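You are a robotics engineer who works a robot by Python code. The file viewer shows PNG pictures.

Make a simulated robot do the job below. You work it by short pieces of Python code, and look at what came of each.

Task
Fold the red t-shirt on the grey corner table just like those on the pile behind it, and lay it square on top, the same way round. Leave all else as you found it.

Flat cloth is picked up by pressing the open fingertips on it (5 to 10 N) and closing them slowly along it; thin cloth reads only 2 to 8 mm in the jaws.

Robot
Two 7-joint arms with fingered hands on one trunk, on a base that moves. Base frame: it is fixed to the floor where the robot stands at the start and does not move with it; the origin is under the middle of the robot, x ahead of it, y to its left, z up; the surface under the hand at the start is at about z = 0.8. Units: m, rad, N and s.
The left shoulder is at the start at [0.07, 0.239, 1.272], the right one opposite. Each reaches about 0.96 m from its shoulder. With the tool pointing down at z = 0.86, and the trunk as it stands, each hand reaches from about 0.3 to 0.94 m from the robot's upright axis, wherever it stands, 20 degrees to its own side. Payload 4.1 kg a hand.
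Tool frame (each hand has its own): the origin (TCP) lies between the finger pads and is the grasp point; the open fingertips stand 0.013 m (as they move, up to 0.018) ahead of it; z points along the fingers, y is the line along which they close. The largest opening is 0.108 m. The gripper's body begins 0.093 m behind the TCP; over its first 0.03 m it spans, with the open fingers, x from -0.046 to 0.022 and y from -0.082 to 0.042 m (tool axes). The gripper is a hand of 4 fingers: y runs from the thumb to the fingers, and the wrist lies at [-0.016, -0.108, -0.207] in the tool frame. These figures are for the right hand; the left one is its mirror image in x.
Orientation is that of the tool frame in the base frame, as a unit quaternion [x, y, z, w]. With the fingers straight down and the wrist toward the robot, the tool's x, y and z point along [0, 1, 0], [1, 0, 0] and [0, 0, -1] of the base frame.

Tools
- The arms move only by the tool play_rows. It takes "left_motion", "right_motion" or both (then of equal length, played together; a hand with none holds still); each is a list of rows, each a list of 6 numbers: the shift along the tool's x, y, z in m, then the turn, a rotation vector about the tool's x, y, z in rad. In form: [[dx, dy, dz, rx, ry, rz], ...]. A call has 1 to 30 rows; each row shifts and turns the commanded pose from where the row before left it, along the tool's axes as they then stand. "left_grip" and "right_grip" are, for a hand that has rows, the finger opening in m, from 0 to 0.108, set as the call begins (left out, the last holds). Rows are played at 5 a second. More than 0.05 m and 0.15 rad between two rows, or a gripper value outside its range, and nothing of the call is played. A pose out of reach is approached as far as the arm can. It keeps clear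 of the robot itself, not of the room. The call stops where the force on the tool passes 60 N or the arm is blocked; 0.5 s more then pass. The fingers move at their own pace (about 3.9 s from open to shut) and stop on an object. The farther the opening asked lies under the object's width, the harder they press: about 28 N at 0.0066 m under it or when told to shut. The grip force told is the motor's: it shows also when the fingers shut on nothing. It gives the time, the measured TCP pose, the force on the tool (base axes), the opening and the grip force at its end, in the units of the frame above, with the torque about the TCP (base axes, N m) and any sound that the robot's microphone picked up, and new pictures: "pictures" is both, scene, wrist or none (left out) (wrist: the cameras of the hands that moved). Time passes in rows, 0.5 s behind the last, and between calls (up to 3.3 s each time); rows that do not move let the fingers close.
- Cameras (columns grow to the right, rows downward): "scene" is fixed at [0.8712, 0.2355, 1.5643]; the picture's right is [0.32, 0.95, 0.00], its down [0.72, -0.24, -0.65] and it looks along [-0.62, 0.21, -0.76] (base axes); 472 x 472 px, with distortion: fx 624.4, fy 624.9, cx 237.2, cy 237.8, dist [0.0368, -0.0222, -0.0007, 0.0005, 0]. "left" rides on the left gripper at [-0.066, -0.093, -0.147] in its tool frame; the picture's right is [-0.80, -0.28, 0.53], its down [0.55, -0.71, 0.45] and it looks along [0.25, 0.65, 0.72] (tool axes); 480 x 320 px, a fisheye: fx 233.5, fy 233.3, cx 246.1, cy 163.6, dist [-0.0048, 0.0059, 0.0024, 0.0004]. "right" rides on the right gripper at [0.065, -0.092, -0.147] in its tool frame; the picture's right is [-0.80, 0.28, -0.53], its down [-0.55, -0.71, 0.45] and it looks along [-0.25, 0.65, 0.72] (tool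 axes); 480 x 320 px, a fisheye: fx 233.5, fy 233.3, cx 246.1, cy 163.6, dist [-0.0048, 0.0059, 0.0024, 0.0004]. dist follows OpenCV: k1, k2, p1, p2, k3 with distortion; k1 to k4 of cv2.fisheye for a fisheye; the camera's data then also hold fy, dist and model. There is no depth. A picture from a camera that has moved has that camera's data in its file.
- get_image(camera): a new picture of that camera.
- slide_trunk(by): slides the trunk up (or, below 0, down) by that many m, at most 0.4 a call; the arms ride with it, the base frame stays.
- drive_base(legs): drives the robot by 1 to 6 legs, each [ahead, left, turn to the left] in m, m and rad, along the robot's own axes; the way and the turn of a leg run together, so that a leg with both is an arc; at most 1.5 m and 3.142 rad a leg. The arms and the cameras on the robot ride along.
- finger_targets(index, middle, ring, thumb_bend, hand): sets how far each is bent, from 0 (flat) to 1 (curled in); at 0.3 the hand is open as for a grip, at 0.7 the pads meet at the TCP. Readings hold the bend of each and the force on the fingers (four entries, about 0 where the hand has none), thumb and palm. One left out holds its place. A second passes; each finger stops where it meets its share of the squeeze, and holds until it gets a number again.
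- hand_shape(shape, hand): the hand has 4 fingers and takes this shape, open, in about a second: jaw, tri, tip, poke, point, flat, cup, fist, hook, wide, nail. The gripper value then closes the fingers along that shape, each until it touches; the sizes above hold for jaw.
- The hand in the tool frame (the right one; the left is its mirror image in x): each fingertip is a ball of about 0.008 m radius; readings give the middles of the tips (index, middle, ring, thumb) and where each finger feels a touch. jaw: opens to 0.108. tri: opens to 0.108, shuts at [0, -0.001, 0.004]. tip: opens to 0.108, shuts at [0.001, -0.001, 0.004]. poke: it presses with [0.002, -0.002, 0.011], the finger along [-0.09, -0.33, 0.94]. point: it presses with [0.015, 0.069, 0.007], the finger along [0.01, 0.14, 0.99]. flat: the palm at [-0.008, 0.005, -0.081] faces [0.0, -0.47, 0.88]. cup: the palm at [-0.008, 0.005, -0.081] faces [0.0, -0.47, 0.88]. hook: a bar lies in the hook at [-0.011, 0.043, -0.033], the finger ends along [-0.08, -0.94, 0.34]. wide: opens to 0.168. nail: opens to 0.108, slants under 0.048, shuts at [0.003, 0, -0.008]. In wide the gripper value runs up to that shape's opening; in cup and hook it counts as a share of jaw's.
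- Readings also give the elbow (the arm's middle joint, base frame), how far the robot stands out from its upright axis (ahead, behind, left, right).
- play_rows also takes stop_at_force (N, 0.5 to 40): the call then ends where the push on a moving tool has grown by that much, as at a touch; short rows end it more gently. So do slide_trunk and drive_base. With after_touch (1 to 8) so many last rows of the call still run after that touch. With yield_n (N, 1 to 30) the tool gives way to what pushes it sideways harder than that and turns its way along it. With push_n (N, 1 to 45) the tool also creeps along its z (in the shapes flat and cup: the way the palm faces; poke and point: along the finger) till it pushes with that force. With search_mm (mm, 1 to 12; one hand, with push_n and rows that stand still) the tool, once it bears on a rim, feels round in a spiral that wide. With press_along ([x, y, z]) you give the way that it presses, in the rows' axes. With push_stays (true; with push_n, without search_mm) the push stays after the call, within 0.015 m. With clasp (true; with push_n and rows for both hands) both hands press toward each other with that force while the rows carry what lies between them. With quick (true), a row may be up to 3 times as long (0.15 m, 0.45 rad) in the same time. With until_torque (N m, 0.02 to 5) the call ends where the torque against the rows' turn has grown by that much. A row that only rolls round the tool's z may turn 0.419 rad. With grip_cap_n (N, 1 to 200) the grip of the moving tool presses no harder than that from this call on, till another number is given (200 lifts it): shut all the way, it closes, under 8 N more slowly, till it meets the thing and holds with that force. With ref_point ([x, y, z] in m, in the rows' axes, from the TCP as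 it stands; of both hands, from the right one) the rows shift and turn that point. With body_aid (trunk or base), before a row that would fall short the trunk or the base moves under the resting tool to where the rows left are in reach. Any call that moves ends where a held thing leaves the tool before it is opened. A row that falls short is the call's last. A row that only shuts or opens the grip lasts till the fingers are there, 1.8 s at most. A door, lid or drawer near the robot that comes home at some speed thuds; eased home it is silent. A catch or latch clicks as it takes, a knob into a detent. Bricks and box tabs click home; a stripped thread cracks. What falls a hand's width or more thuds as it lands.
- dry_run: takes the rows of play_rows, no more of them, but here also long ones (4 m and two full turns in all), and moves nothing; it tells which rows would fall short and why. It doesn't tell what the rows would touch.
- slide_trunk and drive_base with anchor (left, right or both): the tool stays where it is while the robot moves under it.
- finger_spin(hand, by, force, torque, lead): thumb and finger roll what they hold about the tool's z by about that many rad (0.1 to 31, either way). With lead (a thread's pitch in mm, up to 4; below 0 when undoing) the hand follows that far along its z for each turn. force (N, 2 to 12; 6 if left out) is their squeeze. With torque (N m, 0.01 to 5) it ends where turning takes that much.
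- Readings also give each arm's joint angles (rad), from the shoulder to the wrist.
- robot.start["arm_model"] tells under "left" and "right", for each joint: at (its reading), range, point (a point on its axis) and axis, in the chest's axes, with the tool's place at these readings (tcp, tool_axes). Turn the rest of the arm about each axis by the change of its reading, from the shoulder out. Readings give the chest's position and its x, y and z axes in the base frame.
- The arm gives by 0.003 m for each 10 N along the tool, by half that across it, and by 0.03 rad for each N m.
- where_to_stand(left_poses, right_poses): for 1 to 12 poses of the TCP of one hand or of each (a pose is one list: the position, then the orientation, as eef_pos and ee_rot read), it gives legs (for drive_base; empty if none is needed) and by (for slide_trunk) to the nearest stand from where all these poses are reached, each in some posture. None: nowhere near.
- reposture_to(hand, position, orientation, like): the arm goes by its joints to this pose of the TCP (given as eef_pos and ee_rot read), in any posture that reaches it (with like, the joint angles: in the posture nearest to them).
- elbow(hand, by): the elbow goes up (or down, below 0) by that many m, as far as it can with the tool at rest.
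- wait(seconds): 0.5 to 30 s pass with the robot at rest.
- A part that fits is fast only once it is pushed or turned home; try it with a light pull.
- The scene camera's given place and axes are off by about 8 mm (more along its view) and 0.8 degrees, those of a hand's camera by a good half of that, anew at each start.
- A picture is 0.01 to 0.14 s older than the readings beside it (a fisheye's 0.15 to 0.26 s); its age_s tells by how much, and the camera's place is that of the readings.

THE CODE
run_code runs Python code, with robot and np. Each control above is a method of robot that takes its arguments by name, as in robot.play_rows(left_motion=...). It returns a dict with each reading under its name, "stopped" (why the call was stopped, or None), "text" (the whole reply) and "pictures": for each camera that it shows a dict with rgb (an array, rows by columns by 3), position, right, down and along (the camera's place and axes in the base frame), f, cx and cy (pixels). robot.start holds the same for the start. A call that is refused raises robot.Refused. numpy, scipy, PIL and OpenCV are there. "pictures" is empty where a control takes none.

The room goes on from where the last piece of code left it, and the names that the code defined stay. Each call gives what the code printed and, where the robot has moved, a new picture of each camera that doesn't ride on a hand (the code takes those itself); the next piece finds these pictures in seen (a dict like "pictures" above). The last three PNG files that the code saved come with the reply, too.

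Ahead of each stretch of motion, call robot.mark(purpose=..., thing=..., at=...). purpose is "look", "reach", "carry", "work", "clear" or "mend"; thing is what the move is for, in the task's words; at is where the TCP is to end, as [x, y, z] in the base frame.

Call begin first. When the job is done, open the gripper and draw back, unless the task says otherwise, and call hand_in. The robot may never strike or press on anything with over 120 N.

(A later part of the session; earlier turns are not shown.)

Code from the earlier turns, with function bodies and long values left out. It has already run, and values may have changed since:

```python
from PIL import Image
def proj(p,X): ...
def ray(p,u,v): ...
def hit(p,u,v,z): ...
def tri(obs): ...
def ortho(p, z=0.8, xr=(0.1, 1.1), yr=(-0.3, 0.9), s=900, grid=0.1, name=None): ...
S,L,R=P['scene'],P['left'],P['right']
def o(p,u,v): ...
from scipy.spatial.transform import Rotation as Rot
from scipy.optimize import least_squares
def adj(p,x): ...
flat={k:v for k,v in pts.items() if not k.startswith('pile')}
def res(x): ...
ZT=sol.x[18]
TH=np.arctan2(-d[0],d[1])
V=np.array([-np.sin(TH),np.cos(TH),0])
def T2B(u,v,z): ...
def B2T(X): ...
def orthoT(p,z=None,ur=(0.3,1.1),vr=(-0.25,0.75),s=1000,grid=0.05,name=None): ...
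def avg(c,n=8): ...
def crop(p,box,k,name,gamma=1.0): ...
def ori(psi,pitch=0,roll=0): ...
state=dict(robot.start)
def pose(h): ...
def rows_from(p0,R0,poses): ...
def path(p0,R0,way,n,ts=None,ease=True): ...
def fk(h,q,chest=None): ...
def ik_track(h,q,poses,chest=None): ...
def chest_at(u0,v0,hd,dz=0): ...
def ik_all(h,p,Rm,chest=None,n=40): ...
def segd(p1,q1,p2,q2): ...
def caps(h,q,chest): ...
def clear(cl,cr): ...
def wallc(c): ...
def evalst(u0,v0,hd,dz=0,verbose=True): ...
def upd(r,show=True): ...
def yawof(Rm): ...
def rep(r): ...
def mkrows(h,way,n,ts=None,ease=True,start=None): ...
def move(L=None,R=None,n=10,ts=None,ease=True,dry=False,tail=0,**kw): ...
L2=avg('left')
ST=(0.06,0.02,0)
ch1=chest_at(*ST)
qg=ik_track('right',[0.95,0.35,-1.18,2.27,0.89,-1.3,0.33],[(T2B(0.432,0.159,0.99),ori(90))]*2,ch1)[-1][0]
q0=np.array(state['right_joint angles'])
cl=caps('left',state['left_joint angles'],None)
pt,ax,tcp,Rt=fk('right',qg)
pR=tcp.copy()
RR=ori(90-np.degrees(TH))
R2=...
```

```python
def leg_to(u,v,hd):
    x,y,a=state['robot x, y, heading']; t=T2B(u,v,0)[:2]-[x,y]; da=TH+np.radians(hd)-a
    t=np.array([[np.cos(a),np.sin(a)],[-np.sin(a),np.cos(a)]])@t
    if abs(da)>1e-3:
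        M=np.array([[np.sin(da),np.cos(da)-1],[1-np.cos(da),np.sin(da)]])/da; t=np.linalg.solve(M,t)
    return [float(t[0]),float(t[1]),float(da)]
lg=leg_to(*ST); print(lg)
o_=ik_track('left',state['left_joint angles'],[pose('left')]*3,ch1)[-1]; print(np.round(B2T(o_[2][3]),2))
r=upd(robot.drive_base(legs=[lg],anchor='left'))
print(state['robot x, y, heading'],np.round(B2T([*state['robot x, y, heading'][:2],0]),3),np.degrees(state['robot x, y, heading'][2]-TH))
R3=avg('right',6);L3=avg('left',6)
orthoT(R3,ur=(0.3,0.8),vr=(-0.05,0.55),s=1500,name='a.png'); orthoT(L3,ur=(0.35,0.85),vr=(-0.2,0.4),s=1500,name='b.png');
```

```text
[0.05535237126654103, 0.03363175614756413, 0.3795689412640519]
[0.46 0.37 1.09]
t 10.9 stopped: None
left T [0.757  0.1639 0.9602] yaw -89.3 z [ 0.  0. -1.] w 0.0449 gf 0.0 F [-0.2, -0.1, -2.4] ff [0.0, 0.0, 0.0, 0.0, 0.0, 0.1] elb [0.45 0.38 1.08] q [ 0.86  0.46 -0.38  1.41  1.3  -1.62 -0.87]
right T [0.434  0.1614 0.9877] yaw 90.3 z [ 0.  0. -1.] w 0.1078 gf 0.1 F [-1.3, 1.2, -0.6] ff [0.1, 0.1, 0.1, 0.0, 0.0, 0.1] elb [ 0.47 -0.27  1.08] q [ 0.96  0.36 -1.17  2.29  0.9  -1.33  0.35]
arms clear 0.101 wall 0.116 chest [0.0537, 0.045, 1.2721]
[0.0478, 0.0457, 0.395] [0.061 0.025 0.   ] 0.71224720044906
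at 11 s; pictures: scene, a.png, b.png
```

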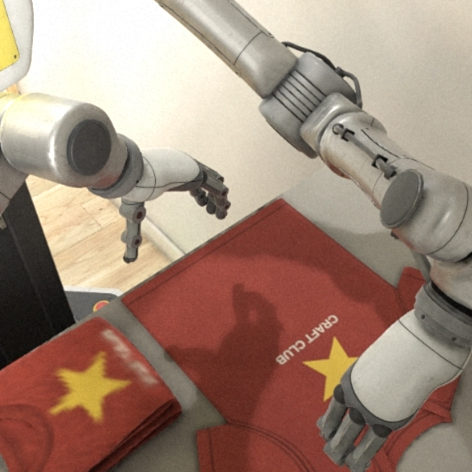

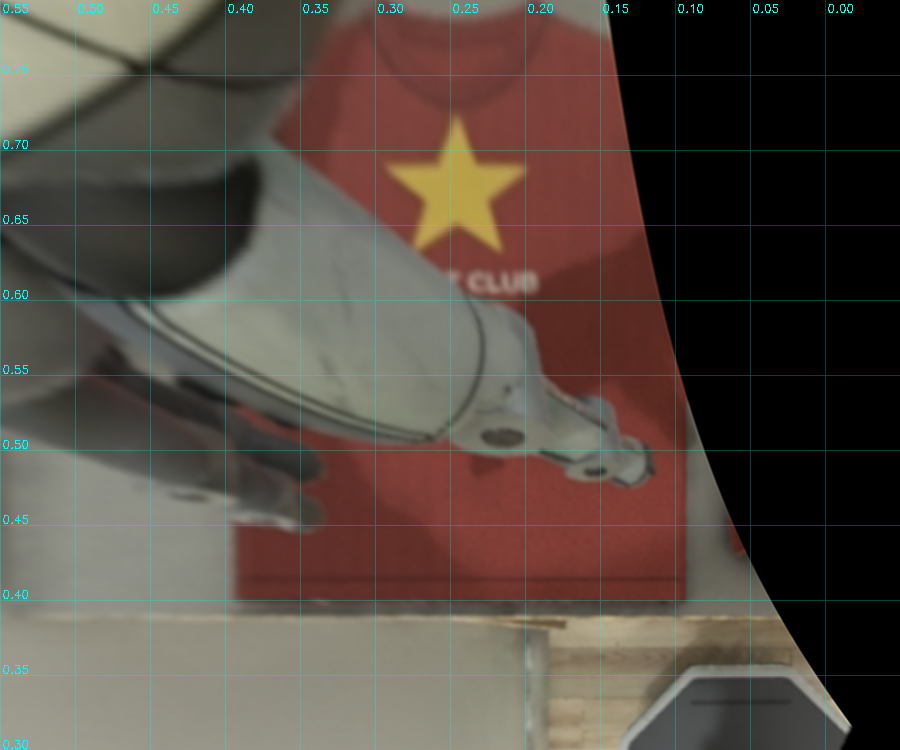

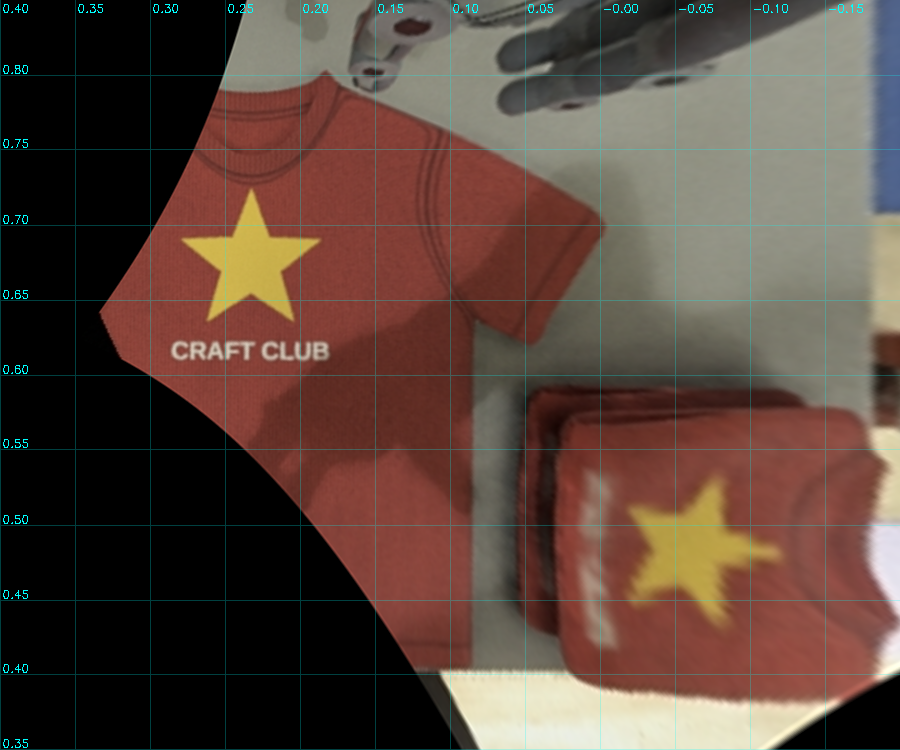

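```python
def mount(p,x):
    Rc=np.stack([p['right'],p['down'],p['along']],1); q=dict(p)
    q['position']=p['position']+Rc@x[:3]; Rn=Rc@Rot.from_rotvec(x[3:6]).as_matrix()
    q['right'],q['down'],q['along']=Rn.T; return q
def oo(p,c,r_,top,left,s,z=None):
    uv=proj(p,T2B(top-(r_+.5)/s,left-(c+.5)/s,ZT if z is None else z)[None])[0]; return (p,uv[0],uv[1])
ob={k:list(v) for k,v in flat.items()}
for k,px in {'star top':(251,188),'star r':(321,239),'star lr':(294,322),'star ll':(207,322),'star l':(181,239),'collar r':(325,70),'sl top':(606,227),'sl bot':(539,346),'armpit':(473,319),'hem r':(472,668)}.items(): ob.setdefault(k,[]).append(oo(L3,*px,0.85,0.4,1500))
for k,px in {'star top':(457,114),'star r':(528,168),'star lr':(503,254),'star l':(385,164),'hem r':(686,600),'hem l':(236,600)}.items(): ob.setdefault(k,[]).append(oo(R3,*px,0.8,0.55,1500))
ob['hem r']+=[o(R2,392,330),o(S,243,602)]; ob['hem l']+=[o(R2,420,103),o(S,565,396)]
camid={id(S):0,id(L):1,id(L2):1,id(L3):1,id(R):2,id(R2):2,id(R3):2}
X0=np.array([tri(v)[0][:2] for v in ob.values()])
def res(x,zfix=None):
    z=x[18]; XY=x[19:].reshape(-1,2); r=[]
    for (k,v),xy in zip(ob.items(),XY):
        for p,u,w in v:
            i=camid[id(p)]; r+=list((proj(mount(p,x[6*i:6*i+6]),np.array([[*xy,z]]))[0]-[u,w])/0.6)
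    r+=list(x[0:3]/0.006)+list(x[3:6]/0.009)
    for i in (6,12): r+=list(x[i:i+3]/0.003)+list(x[i+3:i+6]/0.005)
    if zfix: r.append((z-zfix)/0.001)
    return np.array(r)
sol=least_squares(res,np.r_[np.zeros(18),0.86,X0.ravel()])
print(np.round(sol.x[:19],4),sol.cost)
for k,xy in zip(ob,sol.x[19:].reshape(-1,2)): print(k,np.round(B2T([*xy,0])[:2],4))
MT={'scene':sol.x[0:6],'left':sol.x[6:12],'right':sol.x[12:18]}
ZS=sol.x[18]
def cal(c,p): return mount(p,MT[c])
# pile top
pp={'top':[oo(L3,782,552,0.85,0.4,1500),o(R,197,494),o(S,100,826)],'l':[oo(L3,722,476,0.85,0.4,1500),o(R,156,410),o(S,196,846)],'ll':[oo(L3,628,506,0.85,0.4,1500),o(R,70,415),o(S,262,765)],'lr':[oo(L3,629,604,0.85,0.4,1500),o(R,57,513),o(S,208,703)],'r':[oo(L3,726,630,0.85,0.4,1500),o(R,135,555),o(S,110,745)]}
for k,v in pp.items():
    X,e=tri([(cal(['scene','left','right'][camid[id(p)]],p),a,b) for p,a,b in v]); print(k,np.round(B2T(X),3),e)
```

```text
[-2.700e-03 -3.500e-03  8.400e-03  7.900e-03 -1.280e-02  8.200e-03
  2.300e-03  6.000e-04 -3.900e-03  3.200e-03  2.200e-03 -5.000e-04
  3.500e-03  6.200e-03 -7.000e-04  1.400e-03  1.700e-03  8.300e-03
  8.649e-01] 60.73484317134964
star top [0.7208 0.2358]
star r [0.6865 0.1903]
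star lr [0.6323 0.2079]
star ll [0.6327 0.2651]
star l [0.6873 0.2823]
sl top [0.6959 0.002 ]
sl bot [0.6171 0.0508]
armpit [0.6323 0.0865]
collar r [0.7975 0.1858]
collar l [0.8001 0.2841]
table corner [ 1.0041 -0.182 ]
hem r [0.4033 0.0892]
hem l [0.4056 0.3858]
top [ 0.505 -0.066  0.898] [array([ 0.3, -0.6]), array([1.2, 0.5]), array([1.9, 0.3])]
l [ 0.551 -0.031  0.898] [array([-0.2, -0.4]), array([1.1, 0.8]), array([ 1.9, -0.6])]
ll [0.533 0.024 0.899] [array([ 0.4, -0.6]), array([1.4, 0.3]), array([ 1.6, -0.5])]
lr [0.475 0.022 0.896] [array([ 0.7, -0.2]), array([ 0.5, -0.7]), array([-0.1,  0.1])]
r [ 0.462 -0.034  0.897] [array([-0.1, -0.2]), array([2.7, 0.7]), array([ 2.6, -1.8])]
at 11 s; pictures: none, as the robot has not moved
```

```python
ZT=0.863
gL=T2B(0.750,0.157,0.882); gR=T2B(0.428,0.157,0.882)
robot.mark(purpose='reach',thing='red t-shirt',at=[float(x) for x in gL])
r=move(L=[(gL,ori(-90))],R=[(gR,ori(90))],n=10,right_grip=0.045)
Z6=[[0.]*6]
r=upd(robot.play_rows(left_motion=Z6*6,right_motion=Z6*6,push_n=7))
print(r['text'][:1800])
def two(name,cams=('left','right'),k=2,n=3):
    ps={c:avg(c,n) for c in cams}
    im=np.concatenate([ps[c]['rgb'] for c in cams],0 if len(cams)>1 else 1)
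    im=Image.fromarray(im); im.resize((int(im.width*k),int(im.height*k)),Image.BICUBIC).save(name); return ps
ps=two('a.png')
```

```text
t 14.1 stopped: None
left T [0.7485 0.1566 0.8835] yaw -89.8 z [ 0.  0. -1.] w 0.0449 gf 0.1 F [-0.5, 0.8, 0.9] ff [0.0, 0.0, 0.0, 0.0, 0.0, 0.0] elb [0.43 0.37 1.05] q [ 0.78  0.42 -0.43  1.34  1.25 -1.52 -0.97]
right T [0.4271 0.1563 0.8827] yaw 89.8 z [ 0.  0. -1.] w 0.0438 gf 0.1 F [0.2, 0.1, 0.3] ff [0.1, 0.1, 0.0, 0.0, 0.0, 0.1] elb [ 0.43 -0.29  1.02] q [ 0.79  0.37 -1.32  2.17  0.71 -1.18  0.24]
arms clear 0.125 wall 0.126 chest [0.053, 0.045, 1.2721]
t 15.8 stopped: None
left T [0.7485 0.157  0.8751] yaw -89.8 z [ 0.  0. -1.] w 0.0449 gf 0.1 F [0.2, -0.4, 2.0] ff [0.0, 0.1, 0.0, 0.0, 0.0, 0.1] elb [0.43 0.36 1.05] q [ 0.78  0.41 -0.43  1.32  1.25 -1.51 -0.99]
right T [0.4271 0.1569 0.8737] yaw 89.8 z [ 0.  0. -1.] w 0.0444 gf 0.0 F [-0.9, -0.4, 6.4] ff [0.0, 0.0, 0.1, 0.1, 0.1, 0.0] elb [ 0.42 -0.29  1.02] q [ 0.78  0.36 -1.33  2.15  0.7  -1.16  0.23]
arms clear 0.125 wall 0.128 chest [0.0525, 0.0446, 1.2722]
clock: 15.8
left_eef_pos: [0.6358, 0.4251, 0.8751]
left_ee_rot: [0.981, 0.192, 0.0, 0.0]
left_contact_force: [0.2, -0.4, 2.0]
left_mean force: [-0.44, 0.6, 1.43]
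left_torque: [0.39, 0.03, 0.2]
left_width: 0.0449
left_finger_force: 0.1
left_shape: jaw
left_bend: [0.53, 0.53, 0.53, 0.53]
left_finger forces: [0.0, 0.1, 0.0, 0.0, 0.0, 0.1]
left_fingertips: [[-0.008, 0.0295, 0.0049], [0.0096, 0.03, 0.0036], [0.0267, 0.0308, 0.0006], [0.0019, -0.0299, 0.0034]]
left_joint angles: [0.782, 0.412, -0.431, 1.318, 1.246, -1.508, -0.988]
left_elbow: [0.267, 0.499, 1.048]
right_eef_pos: [0.3376, 0.305, 0.8737]
right_ee_rot: [-0.188, 0.982, 0.002, 0.0]
right_contact_force: [-0.9, -0.4, 6.4]
right_mean force: [-0.55, -0.15, 3.16]
right_torque: [0.08, -0.08, -0.1]
right_width: 0.0444
right_finger_force: 0.0
right_shape: jaw
right_bend: [0.53, 0.54, 0.53, 0.54]
right_finger forces: [0.0, 0.0, 0.1, 0.1, 0.1, 0.0]
right_fingertips: [[0.0083, 0.0305, 0.0042], [-0.0105, 0.0299, 0.0038], [-0.0265, 0.0308, 0.0006], [-0.0028, -0.0315, 0.0026]]
right_joint angles: [0.775, 0.365, -1.326, 2.152, 0.7, -1.162, 0.23]
right_elbow: [0.499, -0.11, 1.019]
left joints allow a turn about the tool's z of: [0.873, -1.396]
right joints allow a turn about the tool's z of: [1.571, -2.443]
trunk travel left (down, up): [-0.779, 0.161]
robot x, y, heading: [0.0478, 0.0456, 0.395]
stands out: [0.76, 0.29, 0.42, 0.38]
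chest position: [0.0525, 0.0446, 1.2722]
chest axes: [[0.9255, 0.3788, -0.0037], [-0.3788, 0.9255, -0.0005], [0.0032, 0.0019, 1.0]]
at 16 s; pictures: scene, a.png
```

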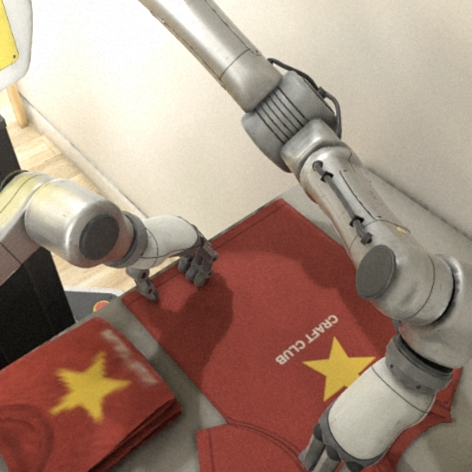

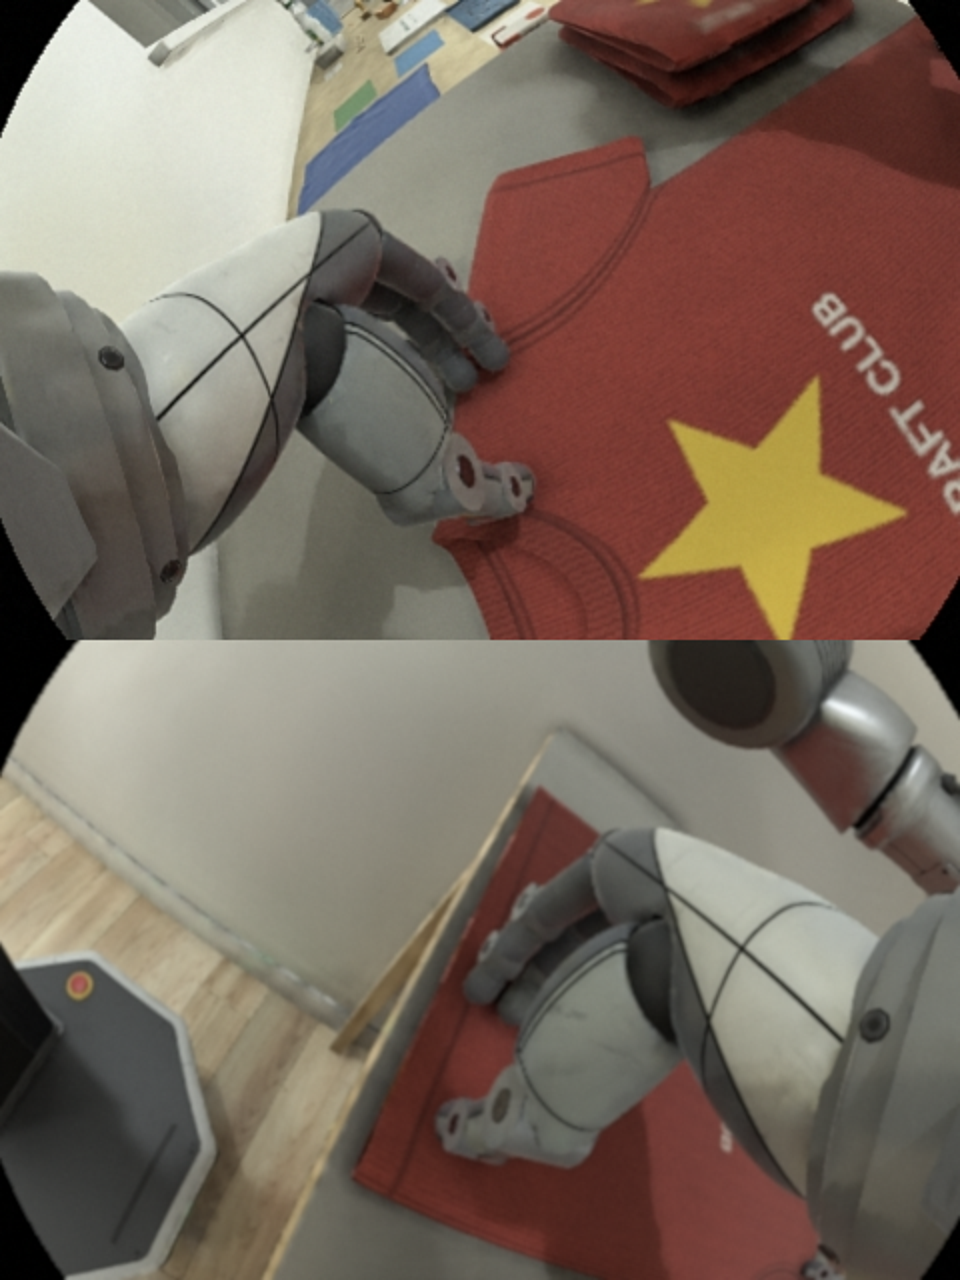

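```python
r=upd(robot.play_rows(left_motion=Z6*3,right_motion=Z6*3,push_n=7))
r=upd(robot.play_rows(left_motion=Z6*10,right_motion=Z6*10,push_n=7,left_grip=0.0,right_grip=0.0))
print(state['left_fingertips'],state['right_fingertips'])
ps=two('a.png')
crop(ps['right'],(160,100,340,300),5,'b.png',0.8)
```

```text
t 16.7 stopped: None
left T [0.7487 0.1564 0.8743] yaw -89.8 z [-0. -0. -1.] w 0.0449 gf 0.0 F [-0.7, -0.1, 5.6] ff [0.1, 0.0, 0.0, 0.1, 0.0, 0.0] elb [0.43 0.36 1.05] q [ 0.78  0.41 -0.43  1.31  1.25 -1.5  -0.99]
right T [0.427  0.157  0.8737] yaw 89.8 z [ 0.  0. -1.] w 0.0449 gf 0.0 F [-0.9, -0.7, 6.7] ff [0.0, 0.0, 0.0, 0.0, 0.1, 0.1] elb [ 0.42 -0.29  1.02] q [ 0.77  0.36 -1.33  2.15  0.7  -1.16  0.23]
arms clear 0.125 wall 0.129 chest [0.0521, 0.0444, 1.2722]
t 21.8 stopped: None
left T [0.7485 0.1563 0.8745] yaw -89.8 z [ 0.  0. -1.] w 0.0 gf 28.3 F [-1.2, -0.8, 6.0] ff [0.0, 0.1, 0.0, 0.0, 0.0, 0.0] elb [0.43 0.36 1.05] q [ 0.78  0.41 -0.43  1.32  1.25 -1.51 -0.99]
right T [0.4268 0.1563 0.8738] yaw 89.8 z [ 0.  0. -1.] w 0.0 gf 28.0 F [-0.8, -0.9, 6.7] ff [0.0, 0.0, 0.0, 0.0, 0.0, 0.0] elb [ 0.42 -0.29  1.02] q [ 0.78  0.36 -1.33  2.15  0.7  -1.17  0.23]
arms clear 0.125 wall 0.129 chest [0.0521, 0.0443, 1.2721]
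[[-0.0091, 0.0035, 0.0047], [0.0071, 0.0049, 0.0055], [0.0274, 0.0009, -0.0003], [-0.0015, -0.0093, 0.0035]] [[0.0107, 0.0018, 0.0033], [-0.0132, 0.0017, 0.0033], [-0.0271, 0.0015, -0.0002], [0.0016, -0.0108, 0.004]]
at 22 s; pictures: scene, a.png, b.png
```

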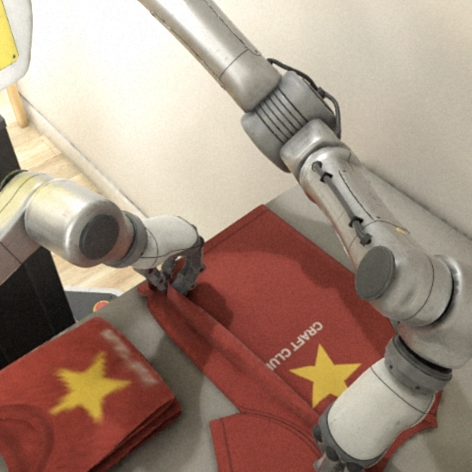

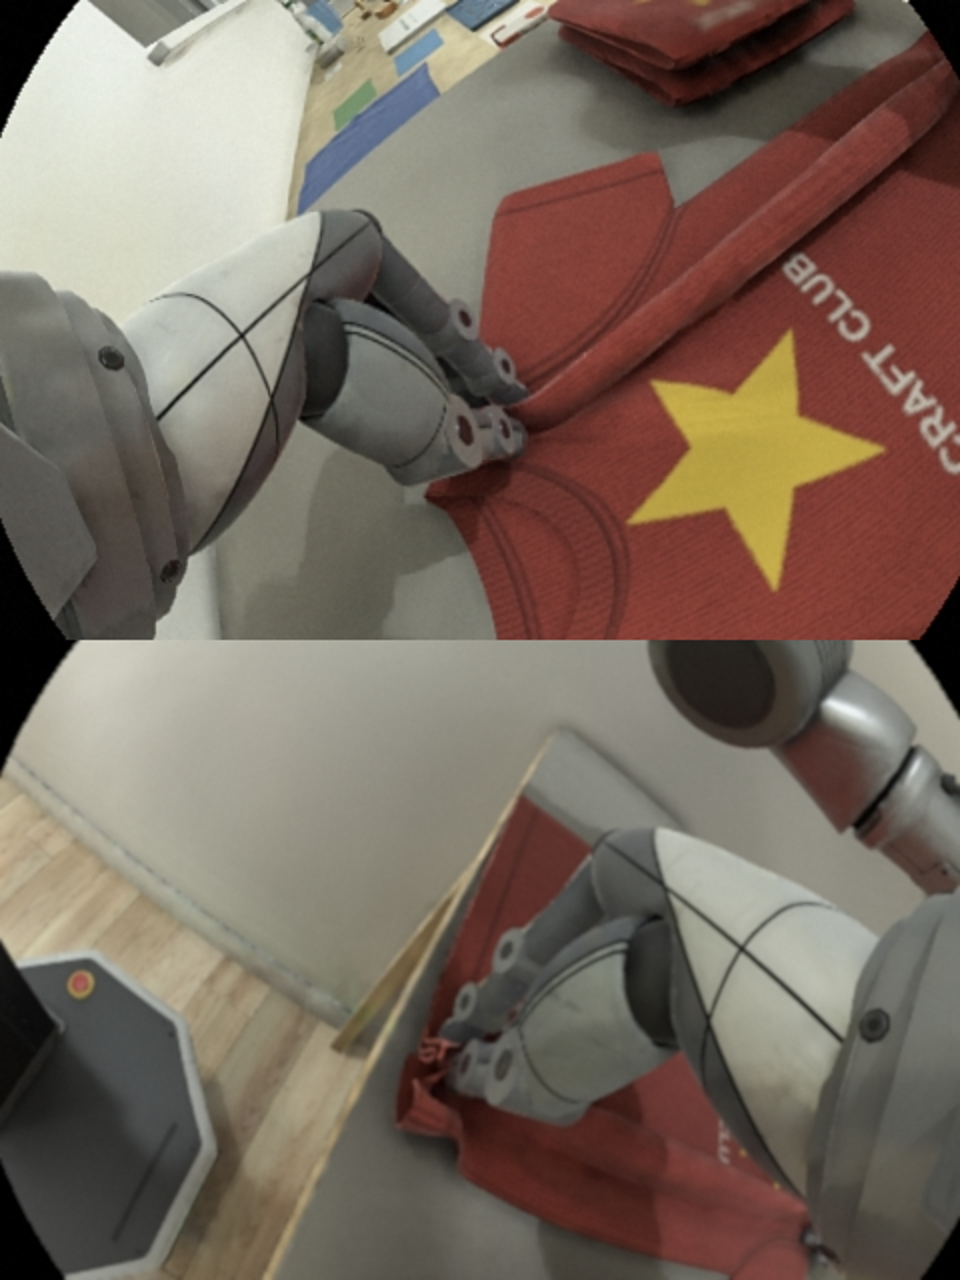

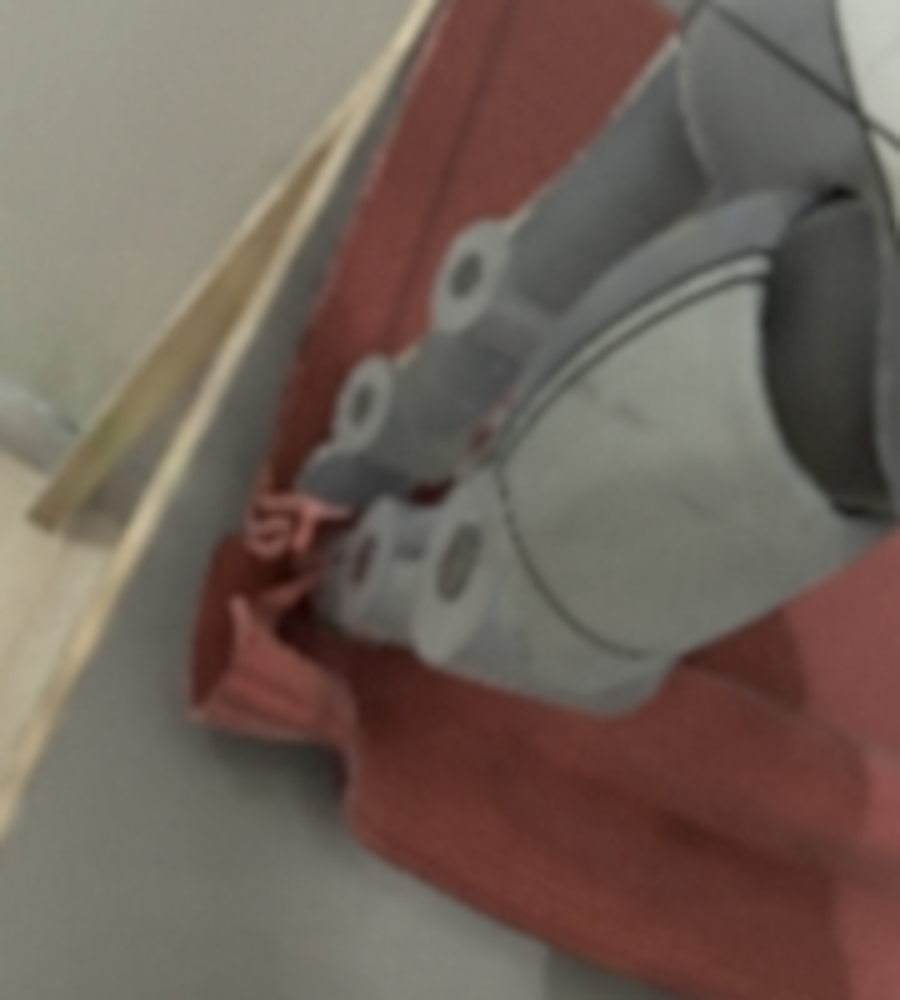

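```python
Sx=avg('scene',8)
crop(Sx,(110,230,260,380),6,'a.png',0.7)
Rx=avg('right',10)
g=Rx['rgb'].astype(float); g=np.clip((g-20)*1.9,0,255).astype(np.uint8)
Image.fromarray(g).crop((185,165,265,275)).resize((800,1100),Image.BICUBIC).save('b.png')
orthoT(cal('scene',Sx),ur=(0.35,0.87),vr=(-0.05,0.55),s=1600,name='c.png');
```

```text
at 22 s; pictures: a.png, b.png, c.png
```

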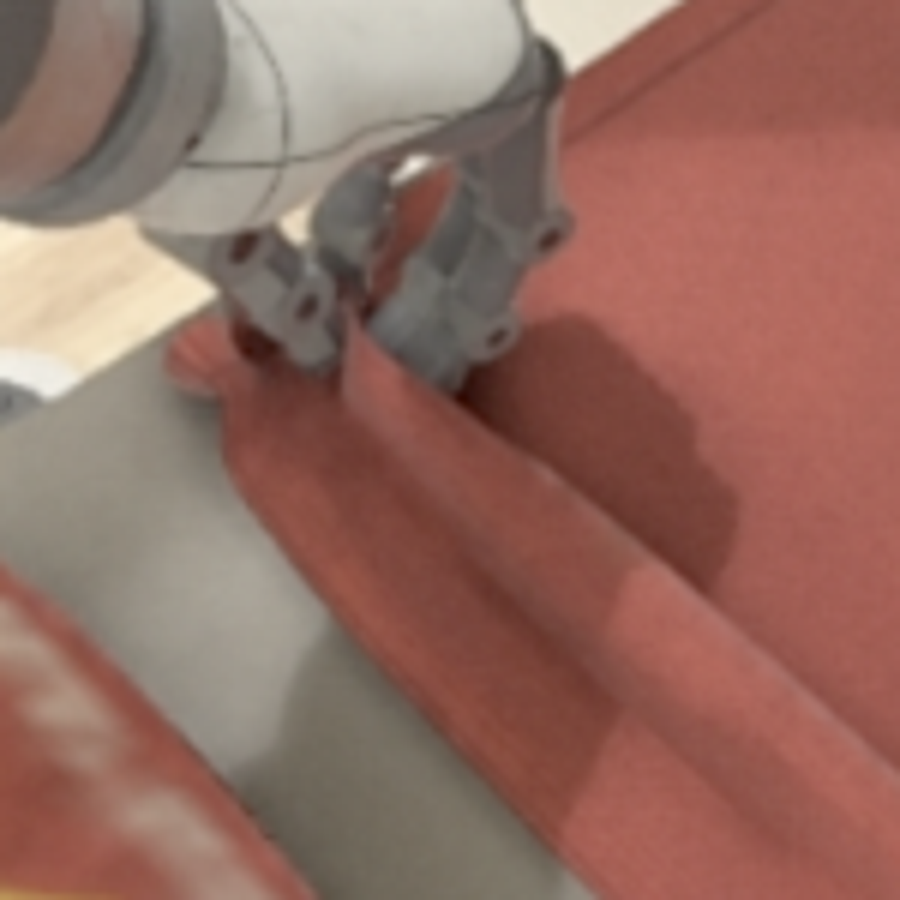

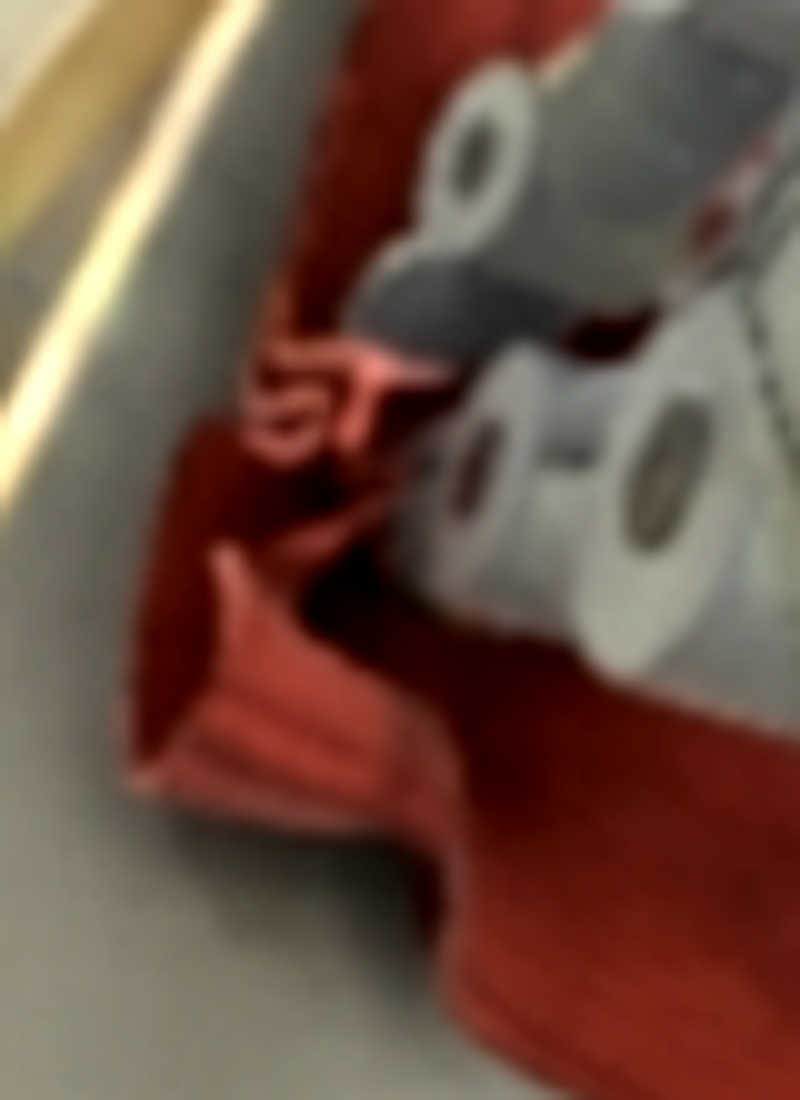

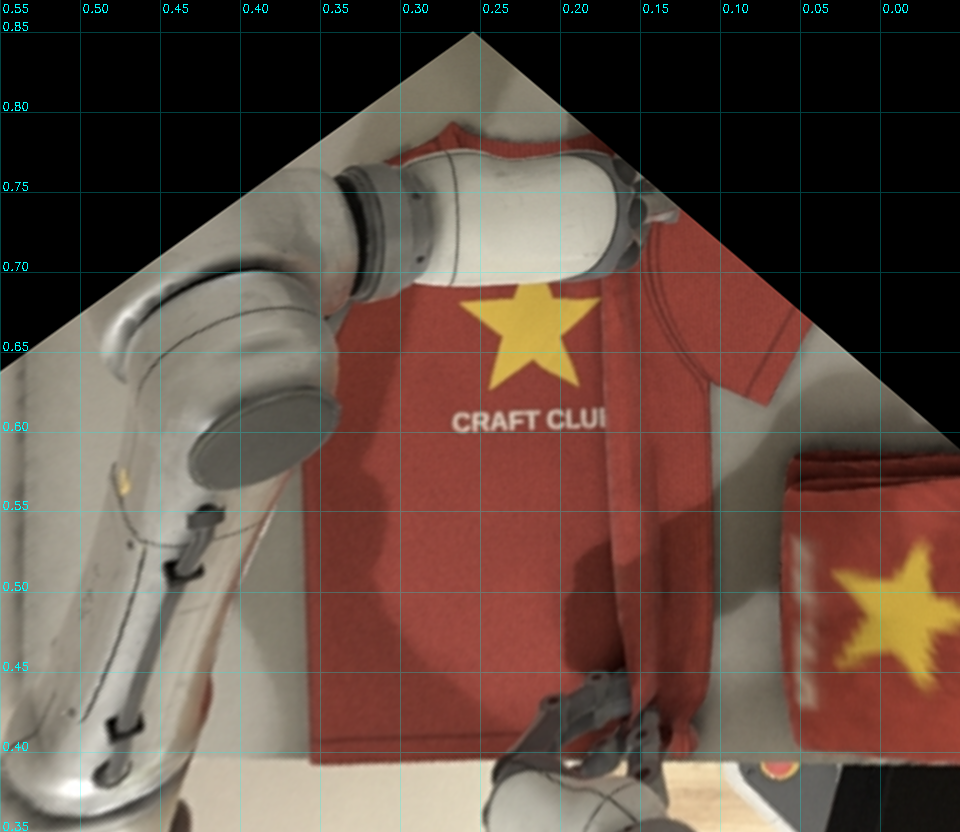

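```python
robot.mark(purpose='work',thing='red t-shirt',at=[float(x) for x in T2B(0.775,0.32,0.885)])
r=move(L=[(T2B(0.764,0.155,0.99),ori(-90))],R=[(T2B(0.440,0.155,0.99),ori(90))],n=8)
ps=two('a.png')
crop(ps['right'],(160,100,340,300),5,'b.png',0.8)
```

```text
t 23.9 stopped: None
left T [0.7641 0.1552 0.9877] yaw -90.2 z [ 0.  0. -1.] w 0.0 gf 27.8 F [-0.5, 0.3, -1.6] ff [0.0, 0.1, 0.0, 0.0, 0.0, 0.0] elb [0.47 0.37 1.1 ] q [ 0.92  0.46 -0.38  1.39  1.33 -1.65 -0.85]
right T [0.44   0.1554 0.9863] yaw 90.3 z [ 0.  0. -1.] w 0.0 gf 28.0 F [0.0, 0.3, -1.6] ff [0.1, 0.1, 0.1, 0.0, 0.1, 0.0] elb [ 0.47 -0.28  1.08] q [ 0.96  0.38 -1.16  2.29  0.92 -1.31  0.34]
arms clear 0.105 wall 0.122 chest [0.0533, 0.0452, 1.2721]
at 24 s; pictures: scene, a.png, b.png
```

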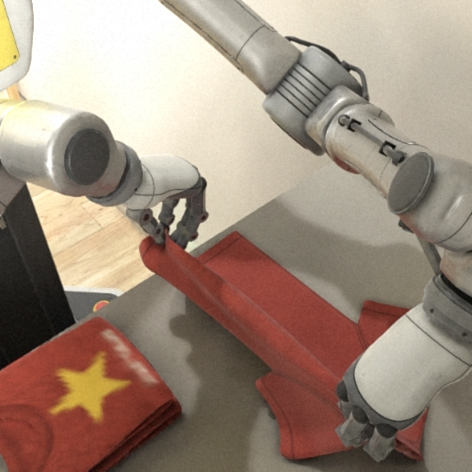

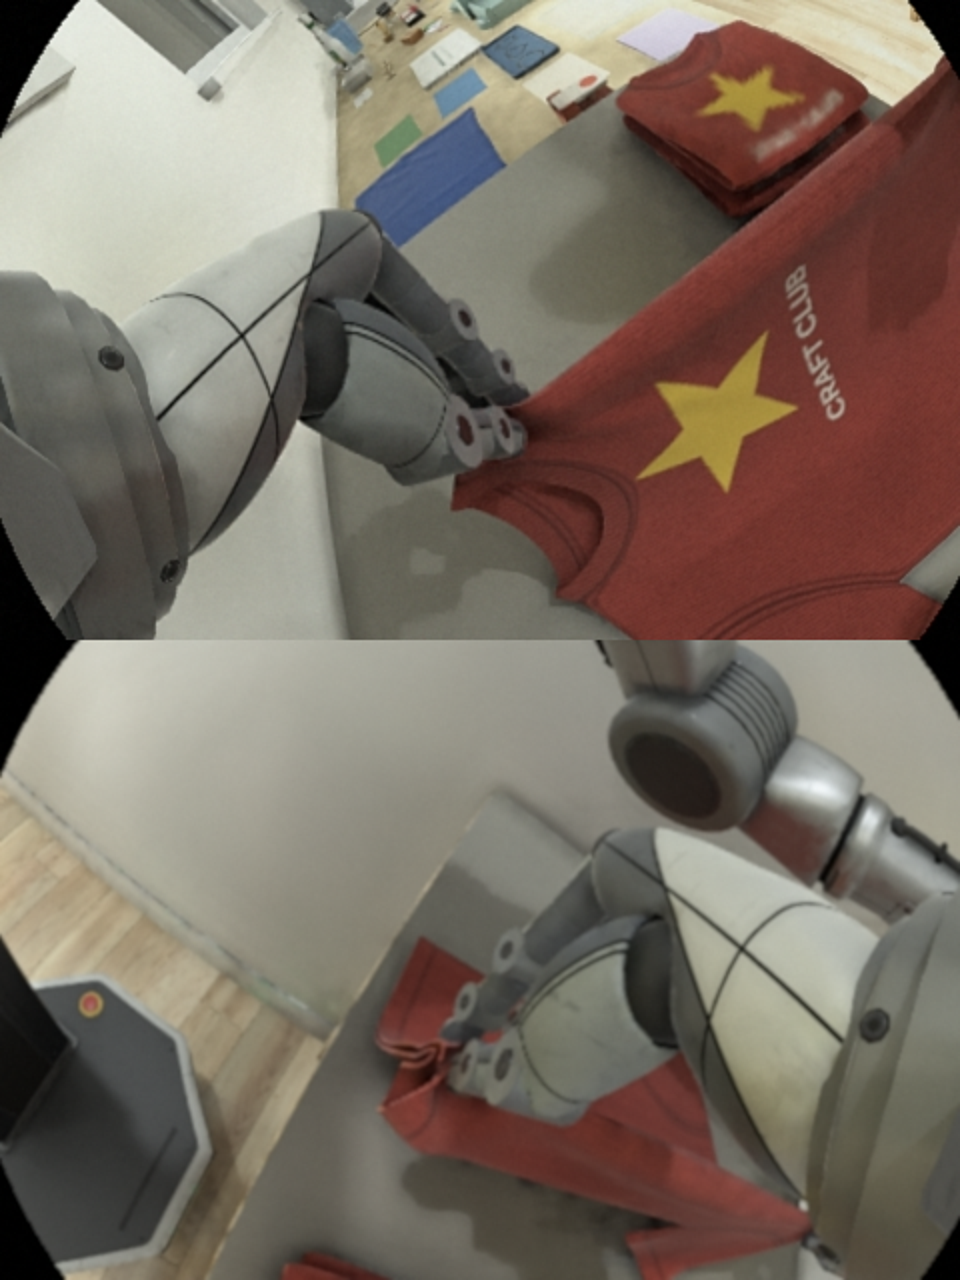

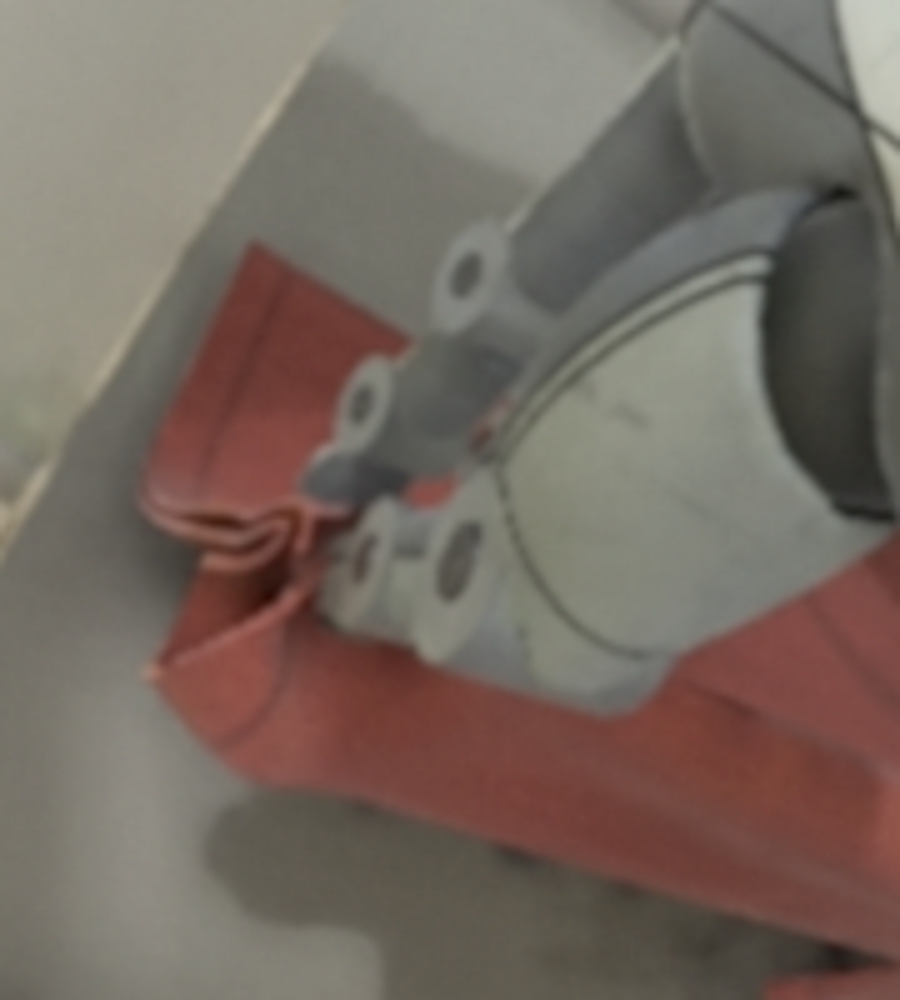

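```python
wl=[(T2B(0.772,0.11,1.11),ori(-90)),(T2B(0.776,0.0,1.19),ori(-90))]
wr=[(T2B(0.452,0.11,1.11),ori(90)),(T2B(0.452,0.0,1.19),ori(90))]
wr[0]=(T2B(0.448,0.11,1.11),ori(90))
r=move(L=wl,R=wr,n=14,dry=True)
if 'every row' in r['text']:
    r=move(L=wl,R=wr,n=14)
    ps=two('a.png')
```

```text
every row is in reach
left fingertips at the last pose, as now bent (base frame): [[0.713, 0.283, 1.184], [0.728, 0.288, 1.184], [0.745, 0.299, 1.189], [0.715, 0.299, 1.185]]
right fingertips at the last pose, as now bent (base frame): [[0.409, 0.166, 1.186], [0.43, 0.175, 1.186], [0.443, 0.179, 1.19], [0.421, 0.159, 1.186]]
t 28.1 stopped: None
left T [ 7.7570e-01 -1.0000e-04  1.1896e+00] yaw -90.2 z [-0.  0. -1.] w 0.0 gf 28.1 F [-0.2, -0.5, -0.8] ff [0.1, 0.0, 0.0, 0.0, 0.0, 0.1] elb [0.53 0.26 1.23] q [ 1.34  0.29 -0.4   1.22  1.37 -1.73 -0.57]
right T [0.4516 0.     1.1904] yaw 89.8 z [ 0.  0. -1.] w 0.0 gf 28.4 F [1.2, 0.3, -0.8] ff [0.0, 0.0, 0.0, 0.0, 0.0, 0.1] elb [ 0.48 -0.4   1.21] q [ 1.13  0.75 -0.52  2.52  1.67 -1.49  0.35]
arms clear 0.151 wall 0.232 chest [0.0543, 0.0442, 1.2725]
at 29 s; pictures: scene, a.png
```

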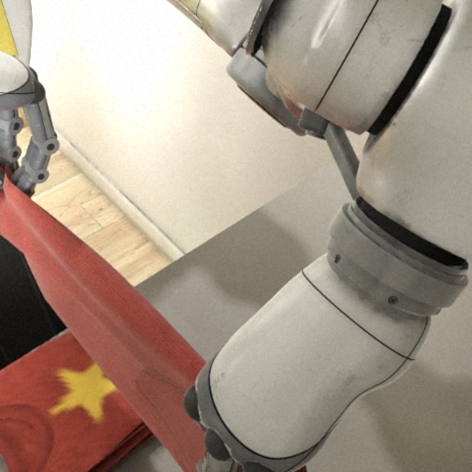

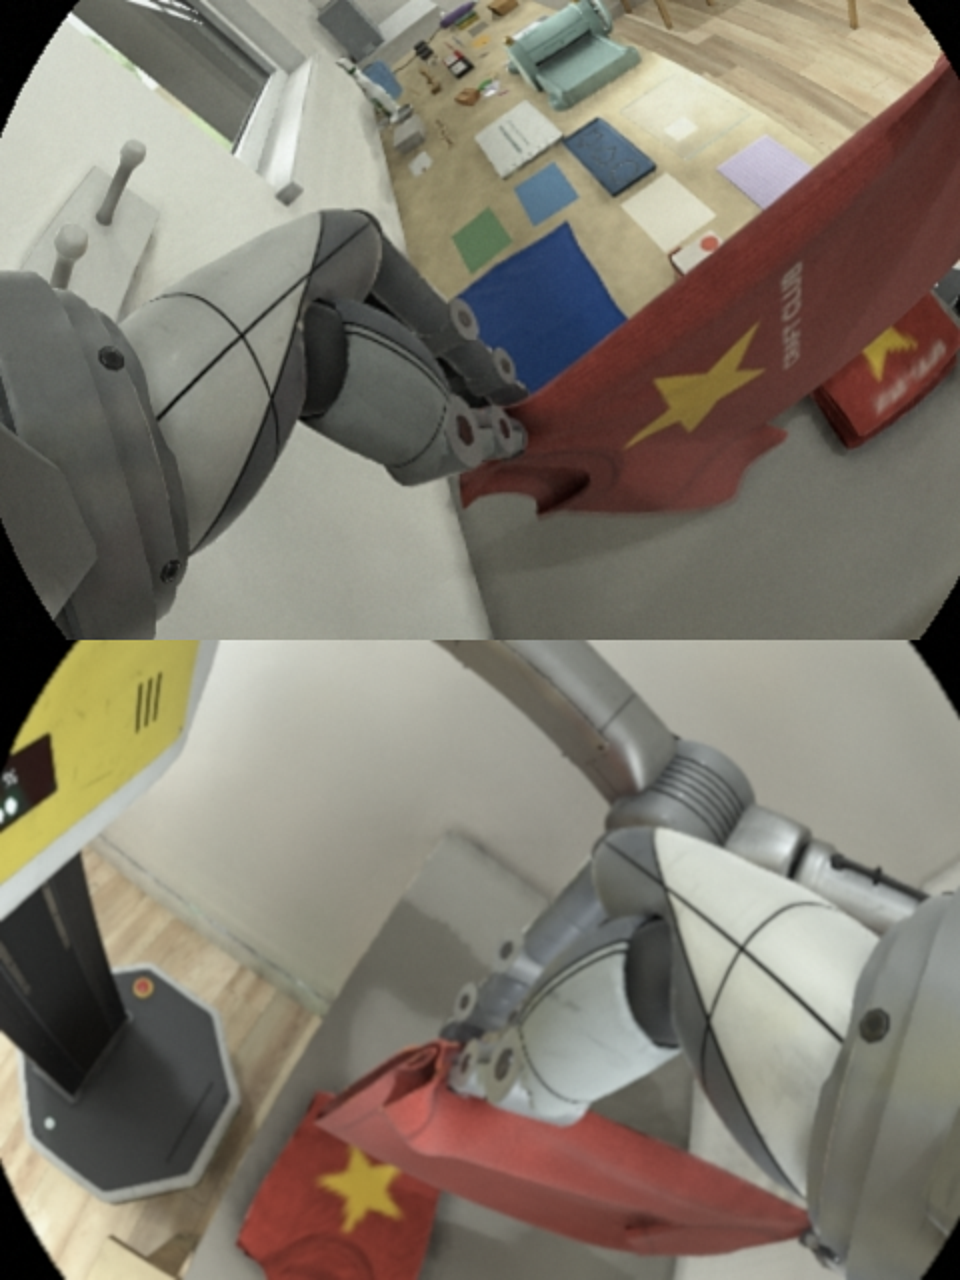

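```python
pl=cal('left',ps['left'])
for nm,px in [('a',(735,503)),('b',(788,432)),('c',(750,462)),('d',(538,517))]:
    d=ray(pl,px[0]/2,px[1]/2)
    print(nm,[np.round(B2T(pl['position']+d*(vv-pl['position']@V)/(d@V)),3) for vv in (-0.02,0.0,0.02,0.04)])
crop(ps['left'],(220,170,430,290),4.5,'a.png',0.7)
VF=0.325
prof=[(0.075,1.145),(0.20,1.025),(0.295,0.925),(VF,0.888)]
wl=[(T2B(0.776,v,z),ori(-90)) for v,z in prof]; wr=[(T2B(0.452,v,z),ori(90)) for v,z in prof]
move(L=wl,R=wr,n=24,dry=True)
ol=ik_track('left',state['left_joint angles'],path(*pose('left'),wl,24)); orr=ik_track('right',state['right_joint angles'],path(*pose('right'),wr,24))
for a,b in list(zip(ol,orr))[3::4]:
    cl,cr=caps('left',a[0],None),caps('right',b[0],None); print(np.round(B2T(a[2][3]),2),np.round(B2T(b[2][3]),2),round(clear(cl,cr),3),round(wallc(cl),3))
```

```text
a [array([ 0.708, -0.02 ,  0.483]), array([0.708, 0.   , 0.63 ]), array([0.708, 0.02 , 0.777]), array([0.708, 0.04 , 0.924])]
b [array([ 0.609, -0.02 ,  0.759]), array([ 0.626, -0.   ,  0.858]), array([0.643, 0.02 , 0.958]), array([0.66 , 0.04 , 1.058])]
c [array([ 0.666, -0.02 ,  0.737]), array([0.674, 0.   , 0.841]), array([0.681, 0.02 , 0.944]), array([0.688, 0.04 , 1.047])]
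d [array([ 0.853, -0.02 ,  0.984]), array([0.828, 0.   , 1.045]), array([0.803, 0.02 , 1.106]), array([0.778, 0.04 , 1.167])]
every row is in reach
left fingertips at the last pose, as now bent (base frame): [[0.591, 0.583, 0.882], [0.606, 0.589, 0.882], [0.623, 0.6, 0.887], [0.593, 0.599, 0.883]]
right fingertips at the last pose, as now bent (base frame): [[0.287, 0.467, 0.882], [0.309, 0.475, 0.882], [0.322, 0.48, 0.886], [0.3, 0.459, 0.883]]
[0.52 0.29 1.2 ] [ 0.5  -0.35  1.19] 0.133 0.197
[0.51 0.34 1.17] [ 0.51 -0.3   1.16] 0.106 0.155
[0.48 0.37 1.14] [ 0.5  -0.25  1.12] 0.083 0.117
[0.46 0.4  1.11] [ 0.48 -0.2   1.08] 0.064 0.09
[0.45 0.41 1.1 ] [ 0.46 -0.15  1.06] 0.056 0.077
[0.45 0.41 1.1 ] [ 0.45 -0.12  1.05] 0.055 0.067
at 29 s; pictures: scene, a.png
```

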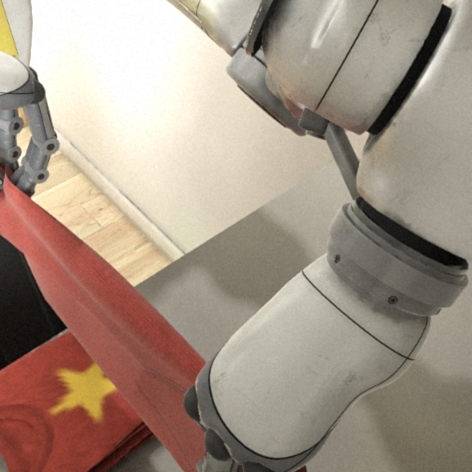

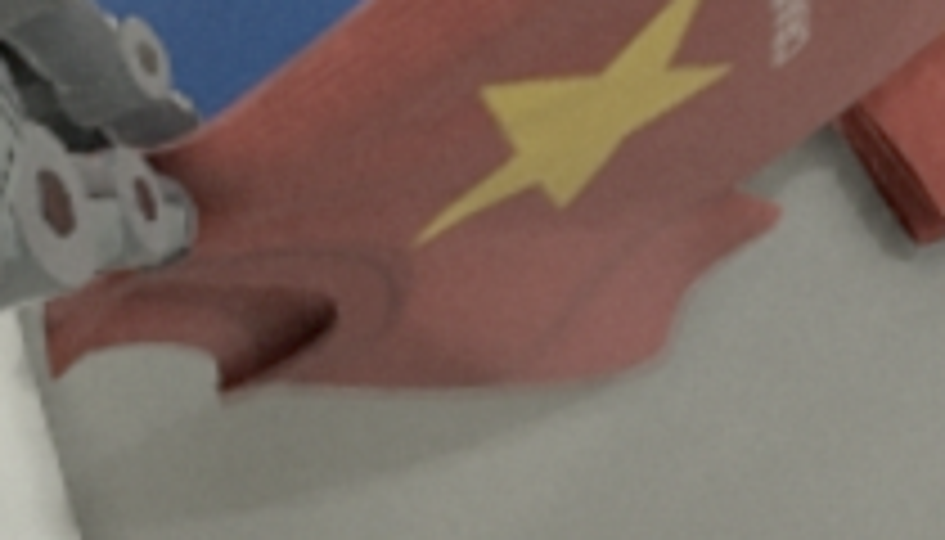

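```python
VF=0.335
prof=[(-0.055,1.207),(-0.03,1.188),(0.035,1.152),(0.105,1.11),(0.215,1.015),(0.305,0.922),(VF,0.886)]
ts=np.cumsum([0.09,0.06,0.09,0.09,0.15,0.14,0.07]); ts/=ts[-1]
wl=[(T2B(0.776,v,z),ori(-90)) for v,z in prof]; wr=[(T2B(0.452,v,z),ori(90)) for v,z in prof]
r=move(L=wl,R=wr,n=30,ts=ts,dry=True)
if 'every row' in r['text']:
    robot.mark(purpose='work',thing='red t-shirt',at=[float(x) for x in wl[-1][0]])
    r=move(L=wl,R=wr,n=30,ts=ts)
    ps=two('a.png'); Sx=avg('scene',5)
    orthoT(cal('scene',Sx),ur=(0.35,0.87),vr=(-0.05,0.55),s=1600,name='b.png');
```

```text
right hand would fall short: row 7 (row 7: joint 4, 6 at its end (1 is at the shoulder); short by 0.008 m and 0.0 rad; another posture of the arm reaches the last pose; with body_aid the robot looks for a place from which the rows are in reach)
left fingertips at the last pose, as now bent (base frame): [[0.588, 0.593, 0.88], [0.603, 0.598, 0.88], [0.62, 0.609, 0.885], [0.59, 0.609, 0.881]]
right fingertips at the last pose, as now bent (base frame): [[0.284, 0.476, 0.88], [0.305, 0.485, 0.88], [0.319, 0.489, 0.884], [0.297, 0.468, 0.881]]
at 29 s; pictures: scene
```

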